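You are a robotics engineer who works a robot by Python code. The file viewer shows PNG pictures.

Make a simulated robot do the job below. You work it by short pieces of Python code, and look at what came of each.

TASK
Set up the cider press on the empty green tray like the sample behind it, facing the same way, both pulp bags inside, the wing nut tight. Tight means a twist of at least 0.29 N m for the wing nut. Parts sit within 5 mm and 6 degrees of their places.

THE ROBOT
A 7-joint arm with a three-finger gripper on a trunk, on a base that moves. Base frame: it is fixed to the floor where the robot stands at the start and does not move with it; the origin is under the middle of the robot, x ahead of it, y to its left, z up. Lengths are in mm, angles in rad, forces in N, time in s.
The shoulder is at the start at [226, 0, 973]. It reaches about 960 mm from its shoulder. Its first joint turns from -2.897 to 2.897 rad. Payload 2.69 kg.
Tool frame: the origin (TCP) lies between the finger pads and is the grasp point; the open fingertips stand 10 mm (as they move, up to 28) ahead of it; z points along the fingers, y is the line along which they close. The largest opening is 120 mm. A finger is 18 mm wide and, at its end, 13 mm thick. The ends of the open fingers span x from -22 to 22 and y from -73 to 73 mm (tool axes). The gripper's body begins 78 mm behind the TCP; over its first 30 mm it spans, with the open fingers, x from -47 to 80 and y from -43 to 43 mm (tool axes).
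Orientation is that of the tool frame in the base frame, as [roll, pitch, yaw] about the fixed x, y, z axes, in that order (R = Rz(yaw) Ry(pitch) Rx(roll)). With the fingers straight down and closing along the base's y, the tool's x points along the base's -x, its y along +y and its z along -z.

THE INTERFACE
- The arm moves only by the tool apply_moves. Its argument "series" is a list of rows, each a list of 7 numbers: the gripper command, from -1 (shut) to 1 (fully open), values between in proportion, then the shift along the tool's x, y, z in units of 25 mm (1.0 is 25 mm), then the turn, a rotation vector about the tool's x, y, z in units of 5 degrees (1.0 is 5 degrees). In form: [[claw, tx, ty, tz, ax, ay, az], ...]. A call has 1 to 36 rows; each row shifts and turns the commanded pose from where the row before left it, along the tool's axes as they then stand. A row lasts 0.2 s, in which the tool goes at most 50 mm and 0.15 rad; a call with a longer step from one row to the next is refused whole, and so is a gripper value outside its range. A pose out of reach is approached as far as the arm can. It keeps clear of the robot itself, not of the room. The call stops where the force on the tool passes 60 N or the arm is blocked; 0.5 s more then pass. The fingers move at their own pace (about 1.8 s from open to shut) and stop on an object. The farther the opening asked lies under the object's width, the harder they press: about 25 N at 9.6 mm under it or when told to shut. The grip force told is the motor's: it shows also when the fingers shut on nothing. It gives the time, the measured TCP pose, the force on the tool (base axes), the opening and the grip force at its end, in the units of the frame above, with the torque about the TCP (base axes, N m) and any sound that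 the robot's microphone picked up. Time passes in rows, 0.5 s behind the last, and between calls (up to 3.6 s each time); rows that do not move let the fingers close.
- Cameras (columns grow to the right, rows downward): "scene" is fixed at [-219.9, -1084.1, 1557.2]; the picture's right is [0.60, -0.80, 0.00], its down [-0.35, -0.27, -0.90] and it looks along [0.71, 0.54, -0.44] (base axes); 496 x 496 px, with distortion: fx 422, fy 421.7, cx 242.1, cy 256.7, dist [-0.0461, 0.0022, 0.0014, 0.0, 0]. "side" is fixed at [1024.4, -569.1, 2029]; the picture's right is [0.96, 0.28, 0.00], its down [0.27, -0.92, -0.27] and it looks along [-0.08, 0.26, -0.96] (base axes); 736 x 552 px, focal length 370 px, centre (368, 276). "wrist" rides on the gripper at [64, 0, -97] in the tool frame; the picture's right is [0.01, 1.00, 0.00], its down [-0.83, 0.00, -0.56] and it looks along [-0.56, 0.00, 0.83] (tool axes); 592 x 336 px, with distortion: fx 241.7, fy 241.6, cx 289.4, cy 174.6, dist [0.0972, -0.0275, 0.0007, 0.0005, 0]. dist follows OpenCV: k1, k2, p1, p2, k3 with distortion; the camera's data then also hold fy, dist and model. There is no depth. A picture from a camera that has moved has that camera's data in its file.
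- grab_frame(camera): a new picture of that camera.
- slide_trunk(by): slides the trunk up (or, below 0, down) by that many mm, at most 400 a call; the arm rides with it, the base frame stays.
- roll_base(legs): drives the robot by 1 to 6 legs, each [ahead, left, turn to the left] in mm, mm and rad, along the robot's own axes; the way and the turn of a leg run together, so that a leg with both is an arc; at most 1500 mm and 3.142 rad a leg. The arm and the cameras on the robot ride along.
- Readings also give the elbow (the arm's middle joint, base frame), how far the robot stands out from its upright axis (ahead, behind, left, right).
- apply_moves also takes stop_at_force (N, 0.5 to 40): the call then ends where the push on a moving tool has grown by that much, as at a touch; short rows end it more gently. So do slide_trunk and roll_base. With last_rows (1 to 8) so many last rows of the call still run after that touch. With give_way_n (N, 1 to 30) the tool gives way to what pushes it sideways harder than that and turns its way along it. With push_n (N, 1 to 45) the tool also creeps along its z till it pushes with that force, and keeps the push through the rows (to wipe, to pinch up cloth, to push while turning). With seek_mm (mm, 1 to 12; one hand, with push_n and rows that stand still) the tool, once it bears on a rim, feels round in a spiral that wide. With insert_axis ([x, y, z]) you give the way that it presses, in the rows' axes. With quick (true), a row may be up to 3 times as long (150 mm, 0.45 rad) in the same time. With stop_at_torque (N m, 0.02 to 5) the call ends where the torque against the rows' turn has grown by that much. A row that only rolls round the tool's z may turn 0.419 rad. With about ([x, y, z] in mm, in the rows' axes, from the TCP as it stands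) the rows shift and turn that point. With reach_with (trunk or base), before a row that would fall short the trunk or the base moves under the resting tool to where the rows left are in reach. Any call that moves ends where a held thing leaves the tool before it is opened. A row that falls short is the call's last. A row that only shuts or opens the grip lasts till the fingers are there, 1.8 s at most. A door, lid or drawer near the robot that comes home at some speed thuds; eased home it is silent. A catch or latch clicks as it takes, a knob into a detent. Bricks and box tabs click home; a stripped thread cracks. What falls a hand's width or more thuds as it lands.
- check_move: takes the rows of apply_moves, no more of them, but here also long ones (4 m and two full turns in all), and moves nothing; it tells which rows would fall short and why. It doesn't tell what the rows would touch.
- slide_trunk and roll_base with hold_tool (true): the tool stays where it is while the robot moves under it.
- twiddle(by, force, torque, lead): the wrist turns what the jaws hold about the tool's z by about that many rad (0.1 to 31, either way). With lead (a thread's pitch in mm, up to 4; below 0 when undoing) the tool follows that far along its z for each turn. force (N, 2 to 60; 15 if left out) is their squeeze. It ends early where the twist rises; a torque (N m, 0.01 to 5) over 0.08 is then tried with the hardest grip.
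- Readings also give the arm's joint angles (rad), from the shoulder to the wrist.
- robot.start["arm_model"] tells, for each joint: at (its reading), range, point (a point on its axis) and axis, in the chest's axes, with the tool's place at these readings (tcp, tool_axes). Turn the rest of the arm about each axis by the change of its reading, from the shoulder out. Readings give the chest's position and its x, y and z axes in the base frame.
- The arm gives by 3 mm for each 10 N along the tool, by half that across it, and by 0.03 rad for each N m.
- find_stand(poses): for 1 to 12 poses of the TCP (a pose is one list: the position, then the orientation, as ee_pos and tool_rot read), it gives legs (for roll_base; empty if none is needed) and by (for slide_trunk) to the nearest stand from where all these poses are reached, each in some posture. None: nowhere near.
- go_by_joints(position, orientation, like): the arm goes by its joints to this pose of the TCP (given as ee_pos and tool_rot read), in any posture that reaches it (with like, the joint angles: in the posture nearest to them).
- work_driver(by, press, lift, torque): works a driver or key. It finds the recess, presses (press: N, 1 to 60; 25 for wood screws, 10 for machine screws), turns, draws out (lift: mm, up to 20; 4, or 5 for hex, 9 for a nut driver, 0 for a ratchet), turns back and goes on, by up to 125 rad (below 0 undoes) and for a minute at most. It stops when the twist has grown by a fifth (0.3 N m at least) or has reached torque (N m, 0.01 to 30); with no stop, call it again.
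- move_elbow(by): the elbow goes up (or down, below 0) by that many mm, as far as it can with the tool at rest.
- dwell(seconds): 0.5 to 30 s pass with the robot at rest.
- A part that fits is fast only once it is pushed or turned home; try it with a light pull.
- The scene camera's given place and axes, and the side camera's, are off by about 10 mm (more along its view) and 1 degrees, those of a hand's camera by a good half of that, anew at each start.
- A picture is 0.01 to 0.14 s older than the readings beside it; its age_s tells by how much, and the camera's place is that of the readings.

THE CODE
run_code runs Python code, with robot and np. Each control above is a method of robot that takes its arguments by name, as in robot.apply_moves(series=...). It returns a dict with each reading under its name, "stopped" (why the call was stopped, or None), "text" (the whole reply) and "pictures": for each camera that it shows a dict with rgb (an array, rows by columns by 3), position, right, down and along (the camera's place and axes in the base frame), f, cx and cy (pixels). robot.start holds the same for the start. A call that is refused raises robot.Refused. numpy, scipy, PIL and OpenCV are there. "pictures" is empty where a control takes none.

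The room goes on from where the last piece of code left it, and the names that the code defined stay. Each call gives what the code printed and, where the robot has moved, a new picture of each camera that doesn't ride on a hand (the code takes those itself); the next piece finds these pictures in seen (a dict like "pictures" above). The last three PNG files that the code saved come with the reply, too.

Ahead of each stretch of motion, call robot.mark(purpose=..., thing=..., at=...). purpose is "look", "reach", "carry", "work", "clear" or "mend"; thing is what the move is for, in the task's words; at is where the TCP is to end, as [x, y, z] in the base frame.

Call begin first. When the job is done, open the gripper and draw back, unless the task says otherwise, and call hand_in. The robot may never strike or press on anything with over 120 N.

Request:
begin()

```text
The code runs in /workdir/runs/start0.
time: 0.0
ee_pos: [482.9, 296.4, 1098.5]
tool_rot: [3.141, 0.0, -3.141]
contact_force: [-0.2, -0.7, 0.1]
moment: [0.04, -0.01, -0.01]
grip_width: 120.0
grip_force: 0.1
joint angles: [0.162, 2.084, -1.002, 1.679, -0.937, 1.997, -1.332]
elbow: [533.0, -18.1, 1165.5]
trunk travel left (down, up): [-550.0, 63.0]
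robot x, y, heading: [-0.5, 2.4, -0.004]
stands out: [603.0, 306.0, 379.0, 306.0]
chest position: [126.8, 0.5, 973.5]
chest axes: [[1.0, 0.0, 0.0], [0.0, 1.0, 0.0], [0.0, 0.0, 1.0]]
at 0 s; pictures: scene, side
```

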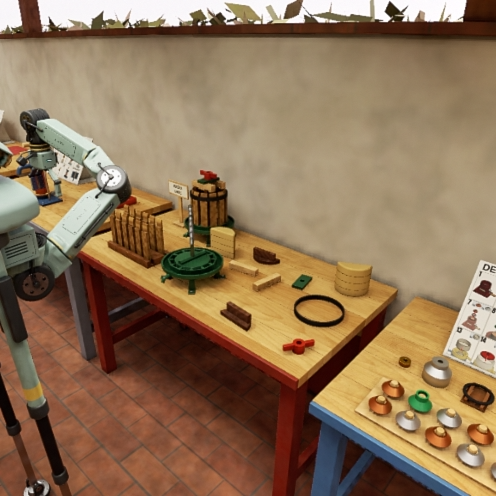

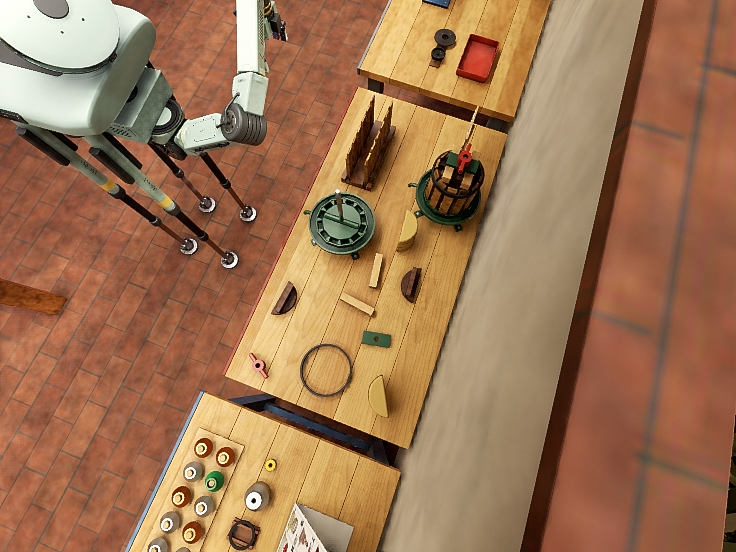

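```python
import numpy as np, cv2, os
from PIL import Image
print(robot.start.keys())
for k,v in robot.start.items():
    if k not in('pictures',): print(k, v)
P=robot.start['pictures']
for c in P:
    print(c,{k:v for k,v in P[c].items() if k!='rgb'})
def crop(img,x0,y0,x1,y1,s,name):
    im=Image.fromarray(img[y0:y1,x0:x1]).resize(((x1-x0)*s,(y1-y0)*s),Image.BICUBIC); im.save(name)
crop(P['scene']['rgb'],90,150,390,380,4,'a.png')
crop(P['side']['rgb'],280,80,520,300,5,'b.png')
crop(P['side']['rgb'],220,230,460,450,5,'c.png')
print(os.getcwd())
```

```text
dict_keys(['stopped', 'text', 'time', 'ee_pos', 'tool_rot', 'contact_force', 'moment', 'grip_width', 'grip_force', 'joint angles', 'elbow', 'trunk travel left (down, up)', 'robot x, y, heading', 'stands out', 'chest position', 'chest axes', 'pictures', 'arm_model'])
stopped None
text time: 0.0
ee_pos: [482.9, 296.4, 1098.5]
tool_rot: [3.141, 0.0, -3.141]
contact_force: [-0.2, -0.7, 0.1]
moment: [0.04, -0.01, -0.01]
grip_width: 120.0
grip_force: 0.1
joint angles: [0.162, 2.084, -1.002, 1.679, -0.937, 1.997, -1.332]
elbow: [533.0, -18.1, 1165.5]
trunk travel left (down, up): [-550.0, 63.0]
robot x, y, heading: [-0.5, 2.4, -0.004]
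stands out: [603.0, 306.0, 379.0, 306.0]
chest position: [126.8, 0.5, 973.5]
chest axes: [[1.0, 0.0, 0.0], [0.0, 1.0, 0.0], [0.0, 0.0, 1.0]]
time 0.0
ee_pos [482.9, 296.4, 1098.5]
tool_rot [3.141, 0.0, -3.141]
contact_force [-0.2, -0.7, 0.1]
moment [0.04, -0.01, -0.01]
grip_width 120.0
grip_force 0.1
joint angles [0.162, 2.084, -1.002, 1.679, -0.937, 1.997, -1.332]
elbow [533.0, -18.1, 1165.5]
trunk travel left (down, up) [-550.0, 63.0]
robot x, y, heading [-0.5, 2.4, -0.004]
stands out [603.0, 306.0, 379.0, 306.0]
chest position [126.8, 0.5, 973.5]
chest axes [[1.0, 0.0, 0.0], [0.0, 1.0, 0.0], [0.0, 0.0, 1.0]]
arm_model {'at': [0.16214, 2.08375, -1.00182, 1.67848, -0.93777, 1.99683, -1.33099], 'range': [[-2.86234, 2.86234], [-1.15192, 2.16421], [-2.56563, 2.56563], [0.03491, 2.56563], [-2.86234, 2.86234], [-2.00713, 2.00713], [-3.00197, 3.00197]], 'point': [[100.0, 0.0, 100.0], [100.0, 0.0, 0.0], [192.9, -15.2, 53.0], [405.1, -19.8, 193.3], [409.9, 80.4, 259.9], [356.8, 296.9, 361.3], [356.8, 296.9, 291.3]], 'axis': [[0.0, 0.0, -1.0], [-0.1614, -0.9869, 0.0], [0.8598, -0.1407, 0.4908], [-0.495, -0.4649, 0.734], [-0.2167, 0.8842, 0.4139], [-0.9713, -0.238, 0.0001], [-0.0002, 0.0006, -1.0]], 'slides': [False, False, False, False, False, False, False], 'tcp': [356.8, 297.0, 125.9], 'tool_axes': [[-1.0, -0.0006, 0.0002], [-0.0006, 1.0, 0.0006], [-0.0002, 0.0006, -1.0]]}
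scene {'position': array([ -219.9, -1084.1,  1557.2]), 'right': array([ 0.6049, -0.7963,  0.    ]), 'down': array([-0.352 , -0.2674, -0.897 ]), 'along': array([ 0.7143,  0.5426, -0.4421]), 'f': 422.0, 'cx': 242.1, 'cy': 256.7, 'fy': 421.7, 'dist': array([-0.0461,  0.0022,  0.0014,  0.    ,  0.    ]), 'model': 'radial', 'age_s': 0.049}
wrist {'position': array([ 418.2,  296. , 1195.6]), 'right': array([-4.6e-03,  1.0e+00,  5.0e-04]), 'down': array([0.8307, 0.0036, 0.5566]), 'along': array([ 0.5566,  0.003 , -0.8308]), 'f': 241.7, 'cx': 289.4, 'cy': 174.6, 'fy': 241.6, 'dist': array([ 0.0972, -0.0275,  0.0007,  0.0005,  0.    ]), 'model': 'radial', 'age_s': 0.049}
side {'position': array([1024.4, -569.1, 2029. ]), 'right': array([0.9589, 0.2838, 0.    ]), 'down': array([ 0.2736, -0.9242, -0.2664]), 'along': array([-0.0756,  0.2554, -0.9639]), 'f': 369.8, 'cx': 368.0, 'cy': 276.0, 'age_s': 0.108}
/workdir/runs/start0
at 0 s; pictures: a.png, b.png, c.png
```

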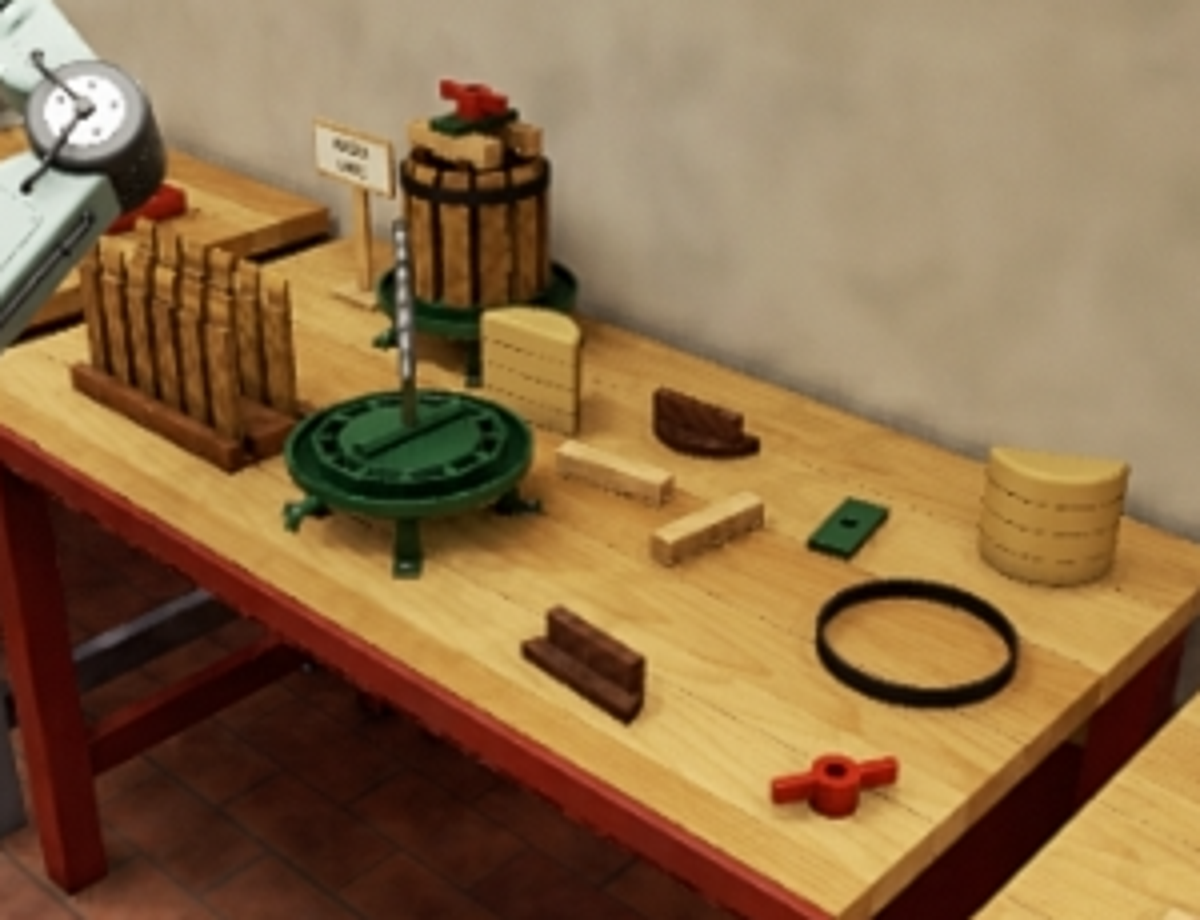

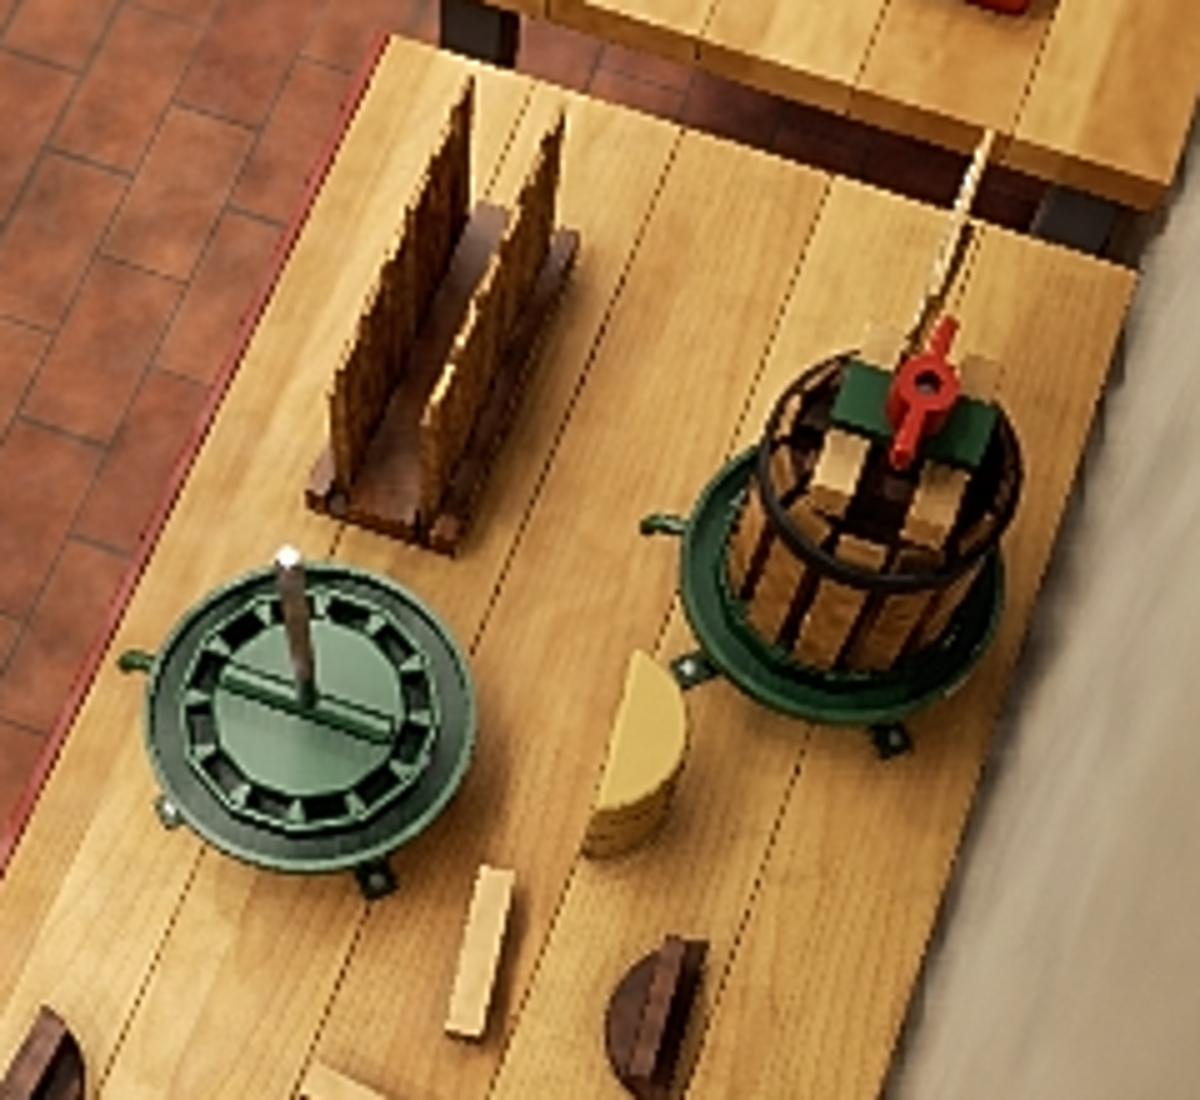

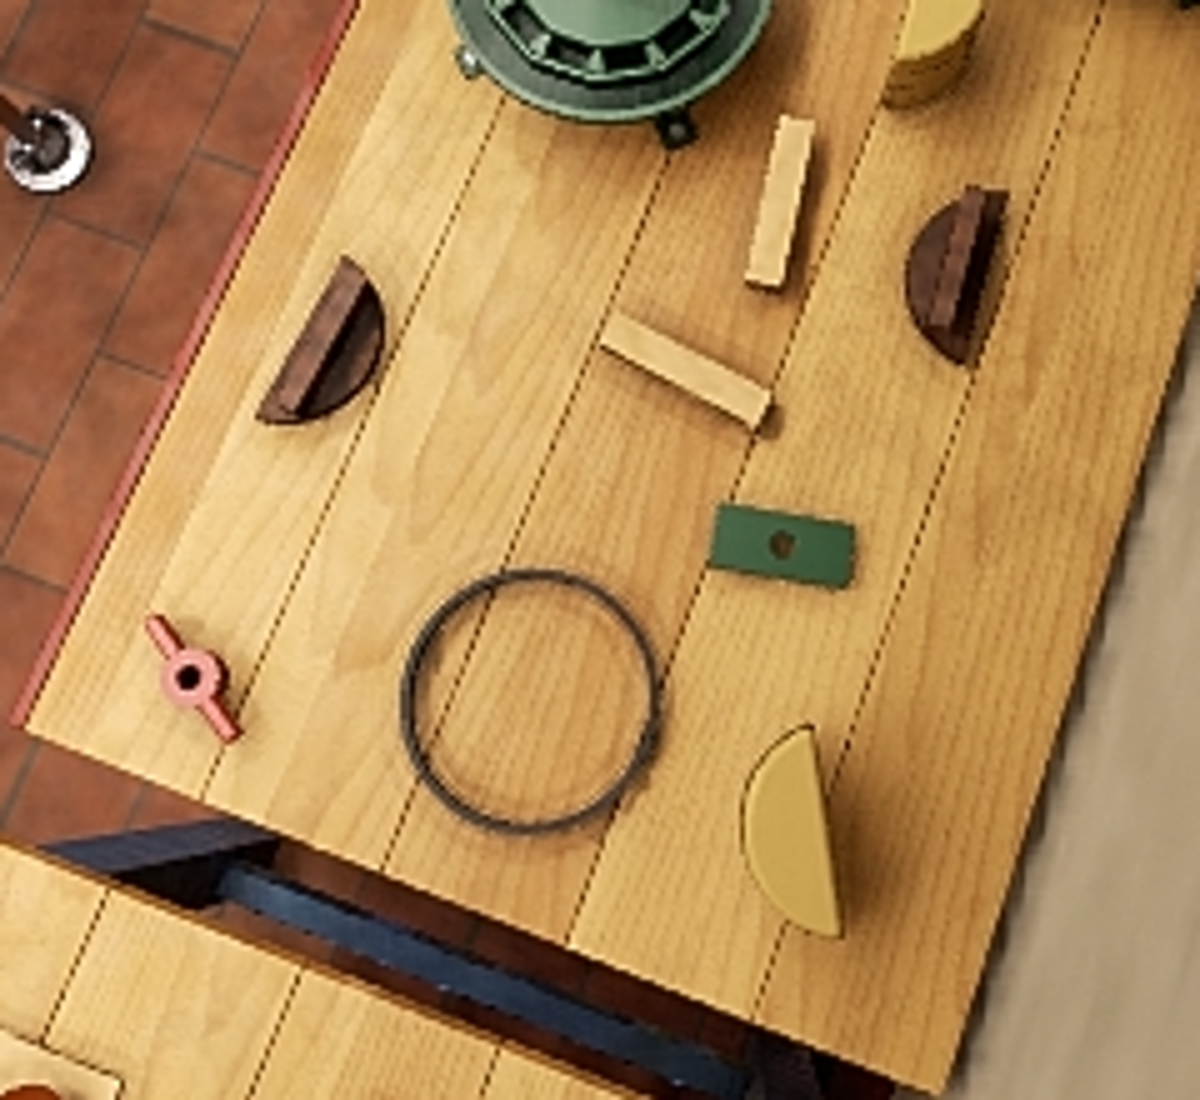

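```python
def grab(cam,n=1):
    ims=[]
    for i in range(n):
        r=robot.grab_frame(camera=cam)
        p=r['pictures'][cam]
        ims.append(p['rgb'].astype(np.float32))
    p=dict(p); p['rgb']=np.clip(np.mean(ims,0),0,255).astype(np.uint8)
    return p
W0=grab('wrist',3); S0=grab('scene',6); D0=grab('side',6)
Image.fromarray(W0['rgb']).resize((1184,672),Image.BICUBIC).save('a.png')
crop(S0['rgb'],160,160,250,260,12,'b.png')
crop(D0['rgb'],400,130,500,235,11,'c.png')
print(r if 0 else robot.grab_frame(camera='wrist')['text'])
```

```text
taken
at 0 s; pictures: a.png, b.png, c.png
```

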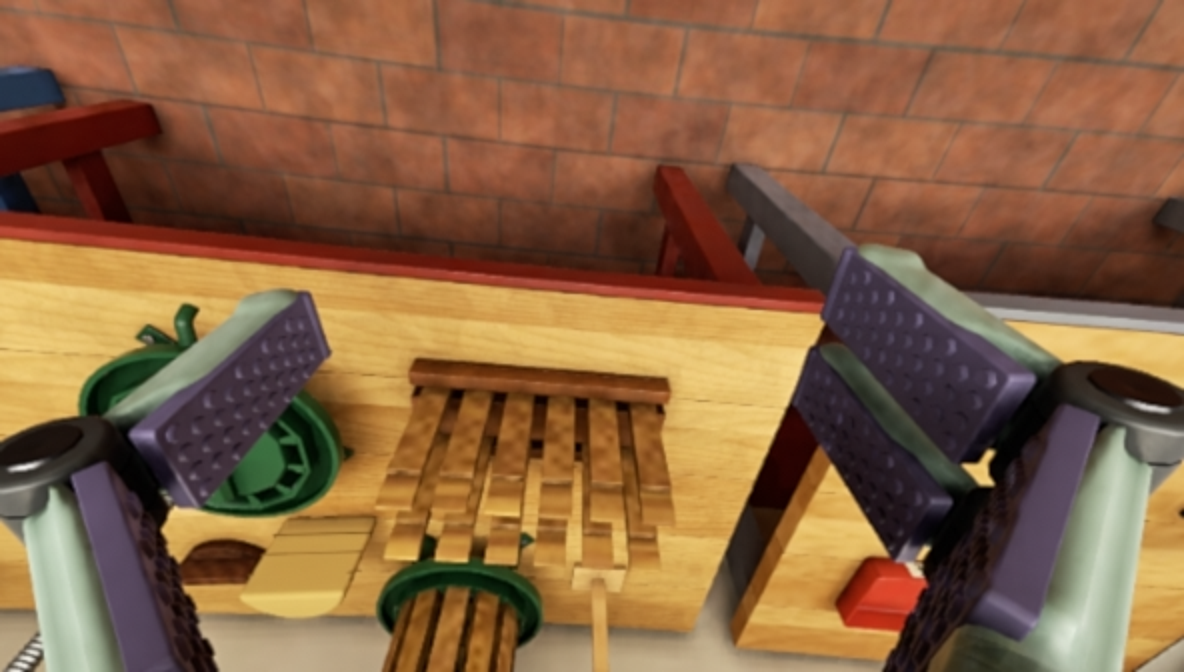

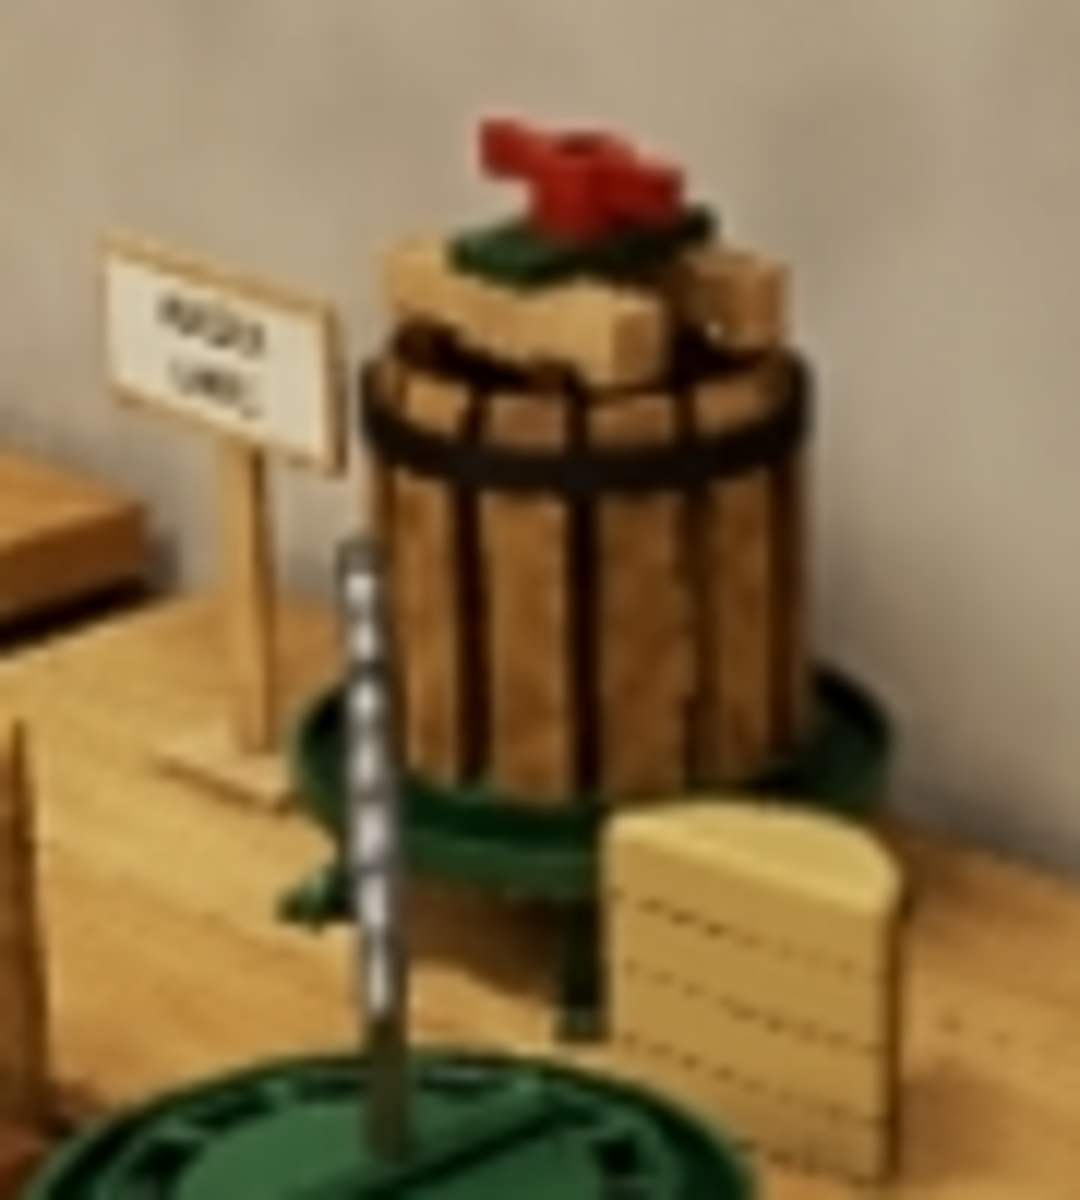

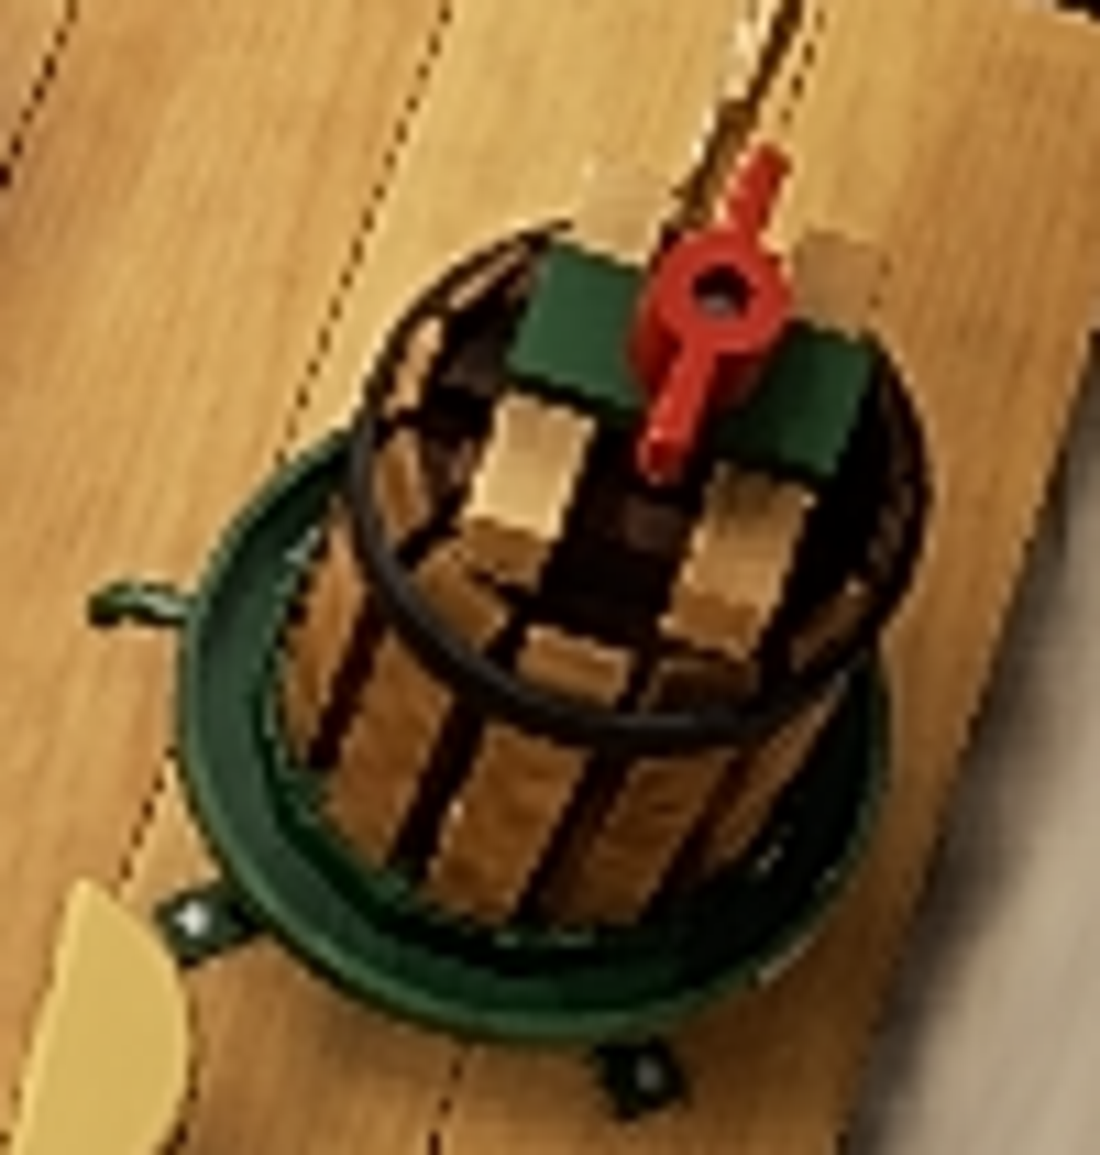

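```python
from scipy.spatial.transform import Rotation as Rot
from scipy.optimize import least_squares
np.set_printoptions(precision=2,suppress=True,linewidth=150)
def KD(p):
    K=np.array([[p['f'],0,p['cx']],[0,p.get('fy',p['f']),p['cy']],[0,0,1.]])
    return K,np.array(p.get('dist',np.zeros(5)),float)
def Rc(p):
    M=np.array([p['right'],p['down'],p['along']],float)
    U,_,Vt=np.linalg.svd(M); return U@Vt
def ray(p,uv):
    K,D=KD(p)
    n=cv2.undistortPointsIter(np.array(uv,float).reshape(-1,1,2),K,D,None,None,(3,50,1e-9)).reshape(-1,2)
    d=np.c_[n,np.ones(len(n))]@Rc(p)
    d/=np.linalg.norm(d,axis=1)[:,None]
    return d[0] if np.ndim(uv)==1 else d
def proj(p,X):
    K,D=KD(p)
    Xc=(np.array(X,float).reshape(-1,3)-p['position'])@Rc(p).T
    x=Xc[:,0]/Xc[:,2]; y=Xc[:,1]/Xc[:,2]; r2=x*x+y*y
    k=1+D[0]*r2+D[1]*r2*r2+D[4]*r2**3
    xd=x*k+2*D[2]*x*y+D[3]*(r2+2*x*x); yd=y*k+D[2]*(r2+2*y*y)+2*D[3]*x*y
    uv=np.c_[K[0,0]*xd+K[0,2],K[1,1]*yd+K[1,2]]
    return uv[0] if np.ndim(X)==1 else uv
def onz(p,uv,z):
    d=ray(p,uv); o=np.array(p['position'],float)
    if d.ndim==1: return o+d*(z-o[2])/d[2]
    return o+d*((z-o[2])/d[:,2])[:,None]
def tri(obs):
    A=np.zeros((3,3)); b=np.zeros(3)
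    for p,uv in obs:
        d=ray(p,uv); M=np.eye(3)-np.outer(d,d); A+=M; b+=M@p['position']
    X=np.linalg.solve(A,b)
    return X,[np.round(proj(p,X)-uv,1) for p,uv in obs]
def cs(x,y): return [90+(x+.5)/4-.5,150+(y+.5)/4-.5]
def cb(x,y): return [280+(x+.5)/5-.5,80+(y+.5)/5-.5]
def cc(x,y): return [220+(x+.5)/5-.5,230+(y+.5)/5-.5]
def cw(x,y): return [(x+.5)/2-.5,(y+.5)/2-.5]
pts={'spindle top':(cs(400,222),cb(288,555)),'spindle base':(cs(409,424),cb(305,703)),'nut':(cs(835,767),cc(187,677)),'plate hole':(cs(849,522),cc(782,543)),
'sample nut':(cs(476,87),cb(929,381)),'table corner':(cs(838,919),cc(26,730)),'bag2 cornerA':(cs(993,449),cc(810,726)),'bag2 cornerB':(cs(1129,463),cc(842,937)),
'bag1 A':(cs(483,313),cb(638,652)),'bag1 B':(cs(578,335),cb(597,810)),'spout':(cs(290,513),cb(122,662))}
for k,(a,b) in pts.items(): print(k,*tri([(S0,a),(D0,b)]))
print(tri([(D0,cb(390,35)),(W0,cw(823,312))]))
print(tri([(D0,cb(1140,270)),(W0,cw(697,630))]))
print(tri([(D0,cb(122,662)),(W0,cw(188,310))]))
```

```text
spindle top [ 788.89  -90.4  1065.19] [array([0.8, 0.4]), array([-0.3, -1.1])]
spindle base [785.15 -94.28 869.51] [array([1.5, 0.6]), array([-0.4, -1.7])]
nut [ 665.09 -625.04  798.67] [array([2.5, 0.5]), array([-0.2, -2.3])]
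plate hole [1011.74 -434.11  781.62] [array([1.1, 0.2]), array([-0.2, -1.2])]
sample nut [1118.32  111.52 1084.9 ] [array([0.4, 0.2]), array([-0.1, -0.6])]
table corner [ 565.05 -688.86  763.2 ] [array([2.7, 0.5]), array([-0.1, -2.3])]
bag2 cornerA [1060.05 -545.79  873.54] [array([0.7, 0.1]), array([-0.1, -0.8])]
bag2 cornerB [1110.57 -654.4   872.8 ] [array([1., 0.]), array([-0.1, -1.3])]
bag1 A [993.36  -3.72 889.83] [array([1.2, 0.5]), array([-0.4, -1.6])]
bag1 B [ 997.45 -124.35  895.51] [array([1. , 0.4]), array([-0.3, -1.3])]
spout [643.3  -85.01 834.1 ] [array([2. , 0.9]), array([-0.7, -2.2])]
(array([655.36, 533.4 , 769.36]), [array([ 0.5, -1. ]), array([-2. , -1.1])])
(array([1293.87,  500.61,  749.86]), [array([ 0.3, -0.5]), array([-0.5, -0.5])])
(array([641.38, -68.58, 787.65]), [array([ 2.5, -0.7]), array([-5.2, -3.6])])
at 0 s; pictures: none, as the robot has not moved
```

```python
crop(W0['rgb'],175,165,355,300,7,'a.png')
crop(S0['rgb'],100,195,175,275,14,'b.png')
crop(D0['rgb'],295,180,385,265,13,'c.png')
```

```text
at 0 s; pictures: a.png, b.png, c.png
```

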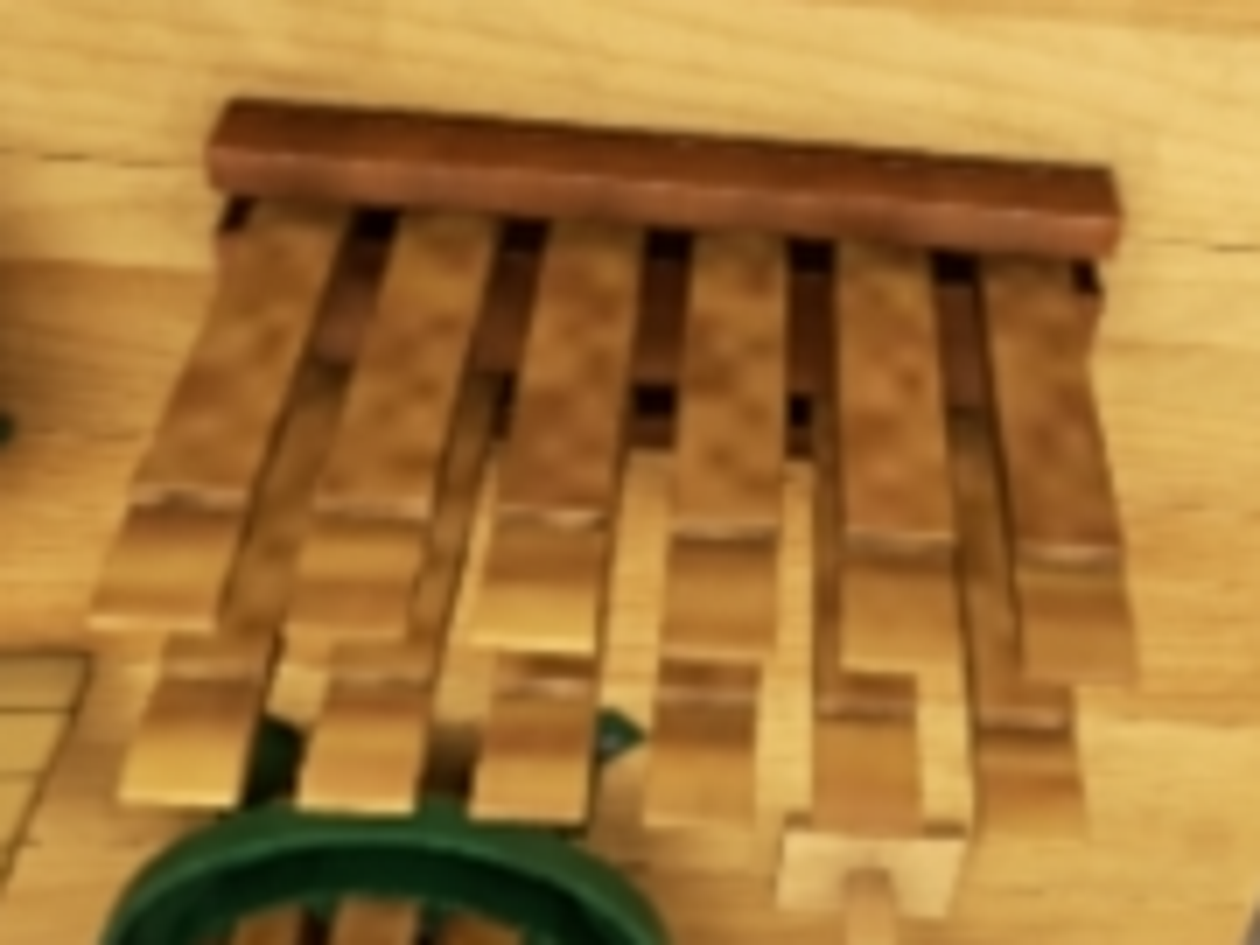

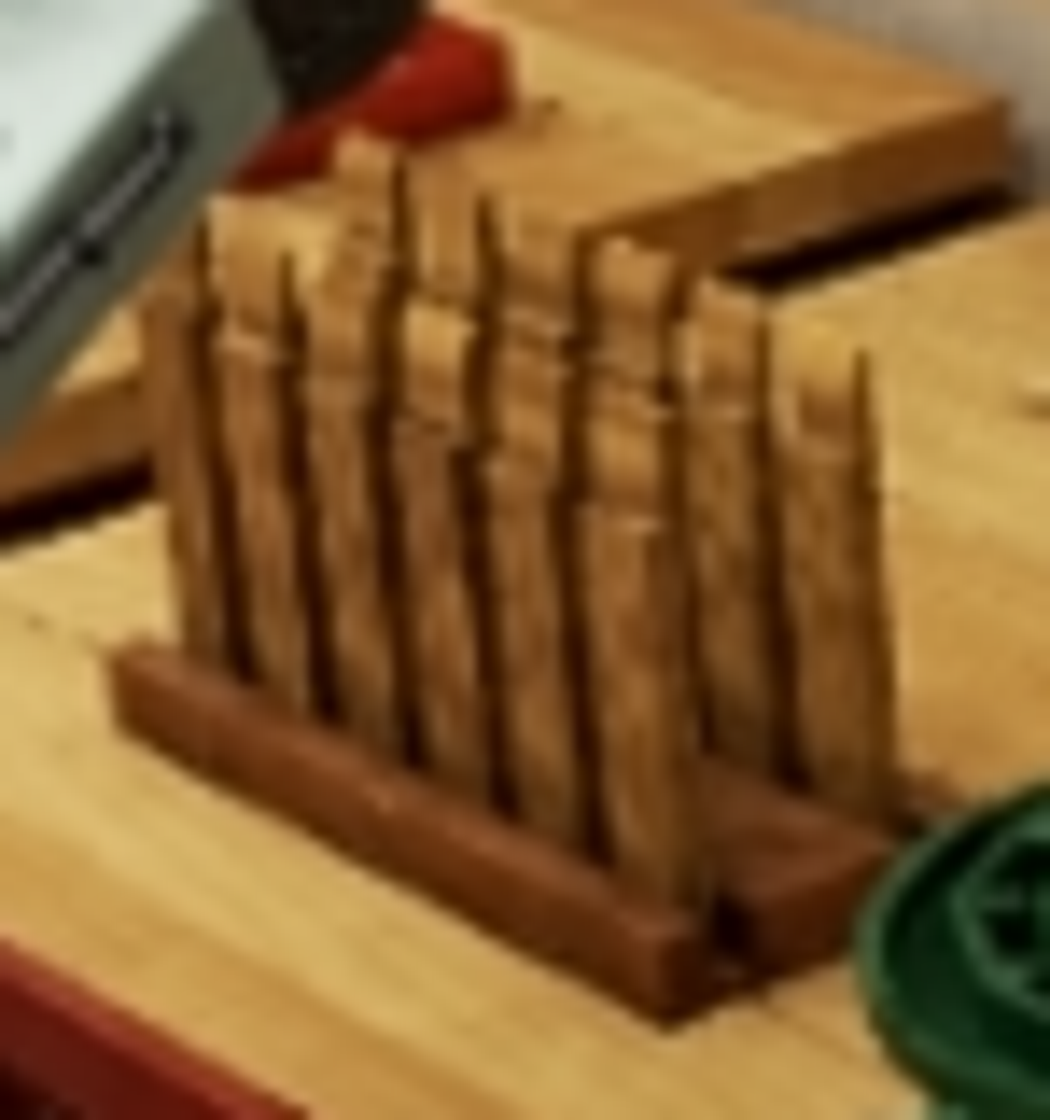

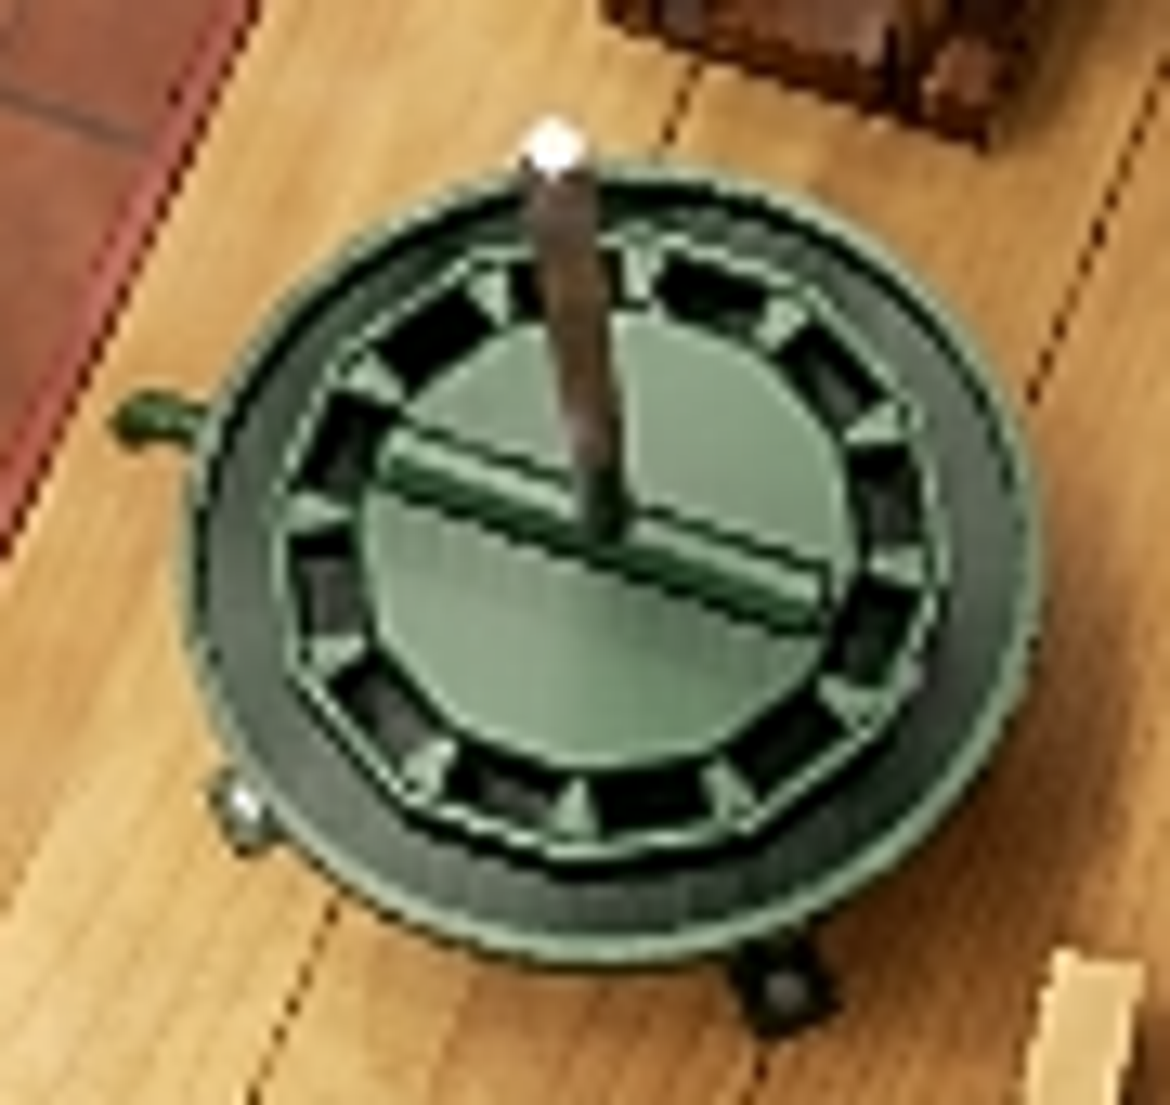

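```python
AM=robot.start['arm_model']
q0=np.array(AM['at']); JR=np.array(AM['range']); JP=np.array(AM['point'],float); JA=np.array(AM['axis'],float); JA/=np.linalg.norm(JA,axis=1)[:,None]
TCP0=np.array(AM['tcp'],float); TR0=np.array(AM['tool_axes'],float).T
def fk(q,full=False):
    R=np.eye(3); t=np.zeros(3); pts=[]
    for i in range(7):
        pts.append(R@JP[i]+t)
        Ri=Rot.from_rotvec(JA[i]*(q[i]-q0[i])).as_matrix()
        t=t+R@(JP[i]-Ri@JP[i]); R=R@Ri
    if full: return R@TCP0+t,R@TR0,np.array(pts)
    return R@TCP0+t,R@TR0
def Rdown(a):
    # tool z down, tool y (two-finger side) points along heading a (deg)
    a=np.radians(a); y=np.array([np.cos(a),np.sin(a),0]); z=np.array([0,0,-1.]); return np.c_[np.cross(y,z),y,z]
def ik(p,R,chest,qs,head=0):
    Rb=Rot.from_euler('z',head).as_matrix()
    pl=Rb.T@(np.array(p)-chest); Rl=Rb.T@R
    def f(q):
        a,b=fk(q); return np.r_[a-pl,300*Rot.from_matrix(Rl.T@b).as_rotvec(),0.3*(q-qs)]
    s=least_squares(f,np.clip(qs,JR[:,0]+1e-3,JR[:,1]-1e-3),bounds=(JR[:,0],JR[:,1]))
    return s.x,np.linalg.norm(s.fun[:6])
print(Rdown(90))
def w7(x,y): return [175+(x+.5)/7-.5,165+(y+.5)/7-.5]
def s14(x,y): return [100+(x+.5)/14-.5,195+(y+.5)/14-.5]
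print('near row right-most top',tri([(W0,w7(152,627)),(S0,s14(625,405))]))
print('near row shoulder',tri([(W0,w7(190,497)),(S0,s14(620,520))]))
print('far row top',tri([(W0,w7(180,803)),(S0,s14(820,330))]))
print('far row shoulder',tri([(W0,w7(208,685)),(S0,s14(815,450))]))
print('rack corner',tri([(W0,w7(208,143)),(S0,s14(655,940))]))
for uv in [(90,622),(215,630),(1022,677),(1138,683),(122,800),(238,806),(975,830),(1085,833)]: print(uv,onz(W0,w7(*uv),950))
```

```text
[[-1.  0.  0.]
 [ 0.  1.  0.]
 [ 0.  0. -1.]]
near row right-most top (array([758.96, 144.19, 940.45]), [array([-1.6,  7.2]), array([-1.2,  2.5])])
near row shoulder (array([751.77, 144.06, 908.21]), [array([-1.5,  6.8]), array([-1.4,  2.5])])
far row top (array([827.1 , 138.42, 941.6 ]), [array([-1.5,  7.7]), array([-1.1,  2.8])])
far row shoulder (array([820.65, 137.14, 909.39]), [array([-1.2,  5.8]), array([-1. ,  2.3])])
rack corner (array([726.2 , 119.59, 795.36]), [array([-1.4,  5.4]), array([-1.8,  2.2])])
(90, 622) [727.36 142.78 950.  ]
(215, 630) [730.68 168.74 950.  ]
(1022, 677) [747.58 346.92 950.  ]
(1138, 683) [749.14 373.15 950.  ]
(122, 800) [790.71 136.89 950.  ]
(238, 806) [793.97 163.23 950.  ]
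(975, 830) [805.03 339.51 950.  ]
(1085, 833) [805.68 366.23 950.  ]
at 0 s; pictures: none, as the robot has not moved
```

```python
def ikc(p,a,chest,qs):
    # posture that keeps joints away from limits; q7 unbounded
    pl=np.array(p)-chest; Rl=Rdown(a)
    mid=JR.mean(1); half=(JR[:,1]-JR[:,0])/2
    def f(q):
        aa,b=fk(q); return np.r_[aa-pl,300*Rot.from_matrix(Rl.T@b).as_rotvec(),1.0*(((q-mid)/half)**4)[:6],0.3*(q-qs)]
    lo=JR[:,0].copy(); hi=JR[:,1].copy(); lo[6]=-9; hi[6]=9
    s=least_squares(f,np.clip(qs,lo+1e-3,hi-1e-3),bounds=(lo,hi))
    return s.x,np.linalg.norm(s.fun[:6])
for base in [(130,0),(170,40),(200,0),(170,100)]:
    chest=np.array([base[0]+127,base[1],1036.])
    print(base)
    for nm,p in [('rack n0',(745,155,905)),('rack f5',(820,355,905)),('rack f5 up',(820,355,1010)),('tray near',(710,-90,1000)),('tray far',(860,-95,1000)),('tray L',(785,-15,1000)),('tray R',(785,-165,1000)),('hi',(785,-92,1130))]:
        q,e=ikc(p,90,chest,q0); pts=fk(q,True)[2]+chest
        print('  ',nm,q,round(e,1),'elbow',pts[3],'heading range',np.round([90+np.degrees(q[6]-3),90+np.degrees(q[6]+3)]))
```

```text
(130, 0)
   rack n0 [ 0.68  1.78 -1.41  2.06 -1.31  1.61 -1.74] 0.0 elbow [ 651.64 -193.65 1116.8 ] heading range [-181.  162.]
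   rack f5 [ 0.07  1.78 -1.54  1.42 -1.37  1.63 -1.78] 0.0 elbow [ 710.39   11.44 1112.34] heading range [-184.  160.]
   rack f5 up [ 0.03  1.91 -1.45  1.28 -1.27  1.78 -1.84] 0.0 elbow [ 695.48   26.09 1160.87] heading range [-187.  157.]
   tray near [ 1.39  1.87 -1.16  2.11 -1.09  1.75 -2.31] 0.0 elbow [ 449.43 -328.23 1156.7 ] heading range [-214.  129.]
   tray far [ 1.05  1.89 -1.36  1.61 -1.23  1.76 -2.51] 0.0 elbow [ 556.96 -276.18 1156.76] heading range [-226.  118.]
   tray L [ 1.06  1.88 -1.25  1.91 -1.16  1.75 -2.2 ] 0.0 elbow [ 551.16 -279.84 1157.8 ] heading range [-208.  136.]
   tray R [ 1.34  1.88 -1.29  1.81 -1.19  1.76 -2.59] 0.0 elbow [ 468.85 -322.15 1156.64] heading range [-230.  114.]
   hi [ 1.16  2.05 -1.11  1.62 -1.03  1.95 -2.46] 0.0 elbow [ 510.97 -274.04 1215.  ] heading range [-223.  121.]
(170, 40)
   rack n0 [ 0.83  1.78 -1.36  2.23 -1.28  1.61 -1.72] 0.0 elbow [ 659.19 -195.61 1117.19] heading range [-180.  164.]
   rack f5 [ 0.21  1.78 -1.5   1.66 -1.35  1.62 -1.68] 0.0 elbow [ 747.93    1.48 1114.79] heading range [-178.  166.]
   rack f5 up [ 0.18  1.91 -1.37  1.53 -1.23  1.77 -1.72] 0.0 elbow [ 734.77   13.35 1162.68] heading range [-180.  163.]
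   tray near [ 1.58  1.87 -1.12  2.19 -1.06  1.75 -2.42] 0.0 elbow [ 426.66 -300.15 1155.41] heading range [-220.  123.]
   tray far [ 1.2   1.89 -1.32  1.73 -1.21  1.76 -2.55] 0.0 elbow [ 550.29 -264.55 1156.8 ] heading range [-228.  116.]
   tray L [ 1.23  1.88 -1.2   2.03 -1.12  1.75 -2.25] 0.0 elbow [ 539.9  -269.33 1157.4 ] heading range [-211.  133.]
   tray R [ 1.49  1.88 -1.26  1.88 -1.18  1.75 -2.67] 0.0 elbow [ 457.2  -295.83 1156.16] heading range [-235.  109.]
   hi [ 1.33  2.04 -1.06  1.71 -0.99  1.95 -2.53] 0.0 elbow [ 500.56 -256.99 1214.65] heading range [-227.  117.]
(200, 0)
   rack n0 [ 0.72  1.78 -1.35  2.27 -1.27  1.6  -1.56] 0.0 elbow [ 713.83 -204.64 1117.8 ] heading range [-171.  172.]
   rack f5 [ 0.11  1.78 -1.5   1.65 -1.35  1.62 -1.59] 0.0 elbow [ 780.     -3.57 1114.88] heading range [-173.  171.]
   rack f5 up [ 0.08  1.91 -1.38  1.52 -1.23  1.77 -1.63] 0.0 elbow [ 765.69    7.06 1162.81] heading range [-175.  168.]
   tray near [ 1.56  1.86 -1.04  2.3  -1.    1.74 -2.27] 0.0 elbow [ 461.11 -339.87 1155.02] heading range [-212.  132.]
   tray far [ 1.21  1.88 -1.27  1.86 -1.18  1.75 -2.41] 0.0 elbow [ 576.88 -306.1  1157.17] heading range [-220.  124.]
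   tray L [ 1.2   1.88 -1.15  2.13 -1.08  1.74 -2.1 ] 0.0 elbow [ 581.35 -303.66 1157.69] heading range [-202.  142.]
   tray R [ 1.52  1.87 -1.2   2.02 -1.13  1.75 -2.54] 0.0 elbow [ 477.12 -337.52 1156.05] heading range [-227.  116.]
   hi [ 1.34  2.03 -0.98  1.83 -0.93  1.94 -2.38] 0.0 elbow [ 528.44 -297.7  1214.69] heading range [-218.  126.]
(170, 100)
   rack n0 [ 1.02  1.77 -1.35  2.27 -1.27  1.61 -1.86] 0.0 elbow [ 611.11 -180.17 1116.64] heading range [-188.  155.]
   rack f5 [ 0.38  1.78 -1.47  1.79 -1.34  1.62 -1.71] 0.0 elbow [ 736.52    3.93 1115.65] heading range [-180.  164.]
   rack f5 up [ 0.35  1.91 -1.33  1.67 -1.2   1.77 -1.75] 0.0 elbow [ 725.     15.82 1163.17] heading range [-182.  162.]
   tray near [ 1.68  1.87 -1.16  2.11 -1.1   1.75 -2.61] 0.0 elbow [ 391.59 -241.58 1154.89] heading range [-231.  112.]
   tray far [ 1.28  1.89 -1.34  1.65 -1.23  1.76 -2.7 ] 0.0 elbow [ 528.03 -214.95 1156.33] heading range [-237.  107.]
   tray L [ 1.36  1.88 -1.22  1.99 -1.14  1.75 -2.41] 0.0 elbow [ 500.94 -224.72 1156.82] heading range [-220.  124.]
   tray R [ 1.54  1.88 -1.3   1.77 -1.2   1.76 -2.84] 0.0 elbow [ 439.89 -238.6  1155.82] heading range [-244.   99.]
   hi [ 1.42  2.04 -1.1   1.64 -1.03  1.95 -2.7 ] 0.0 elbow [ 476.19 -204.57 1214.34] heading range [-237.  107.]
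at 0 s; pictures: none, as the robot has not moved
```

```python
def ortho(p,cx,cy,z,half,res=0.25,ang=0,grid=10,interp=cv2.INTER_CUBIC):
    # top view: picture up = +x(rotated by ang), picture left = +y
    n=int(2*half/res)
    s=(np.arange(n)-(n-1)/2)*res
    U,V=np.meshgrid(s,s)
    a=np.radians(ang); ex=np.array([np.cos(a),np.sin(a)]); ey=np.array([-np.sin(a),np.cos(a)])
    X=np.stack([cx-V*ex[0]-U*ey[0],cy-V*ex[1]-U*ey[1],np.full_like(U,z)],-1).reshape(-1,3)
    uv=proj(p,X).reshape(n,n,2).astype(np.float32)
    im=cv2.remap(p['rgb'],uv[...,0],uv[...,1],interp)
    if grid:
        for k in range(-int(half//grid),int(half//grid)+1):
            c=int(round((n-1)/2+k*grid/res)); L=16 if k%5==0 else 7
            for j in range(-int(half//grid),int(half//grid)+1):
                d=int(round((n-1)/2+j*grid/res))
                cv2.circle(im,(c,d),2 if (k%5==0 and j%5==0) else 1,(0,255,255) if (k%5==0 and j%5==0) else (255,255,255),-1)
    return im
def save(im,n): Image.fromarray(im).save(n)
save(ortho(D0,785,-94,858,125,0.25,-4),'a.png')
save(ortho(D0,1015,-65,888,80,0.2,-4),'b.png')
save(ortho(D0,1118,111,1048,110,0.22,-4),'c.png')
```

```text
at 0 s; pictures: a.png, b.png, c.png
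```

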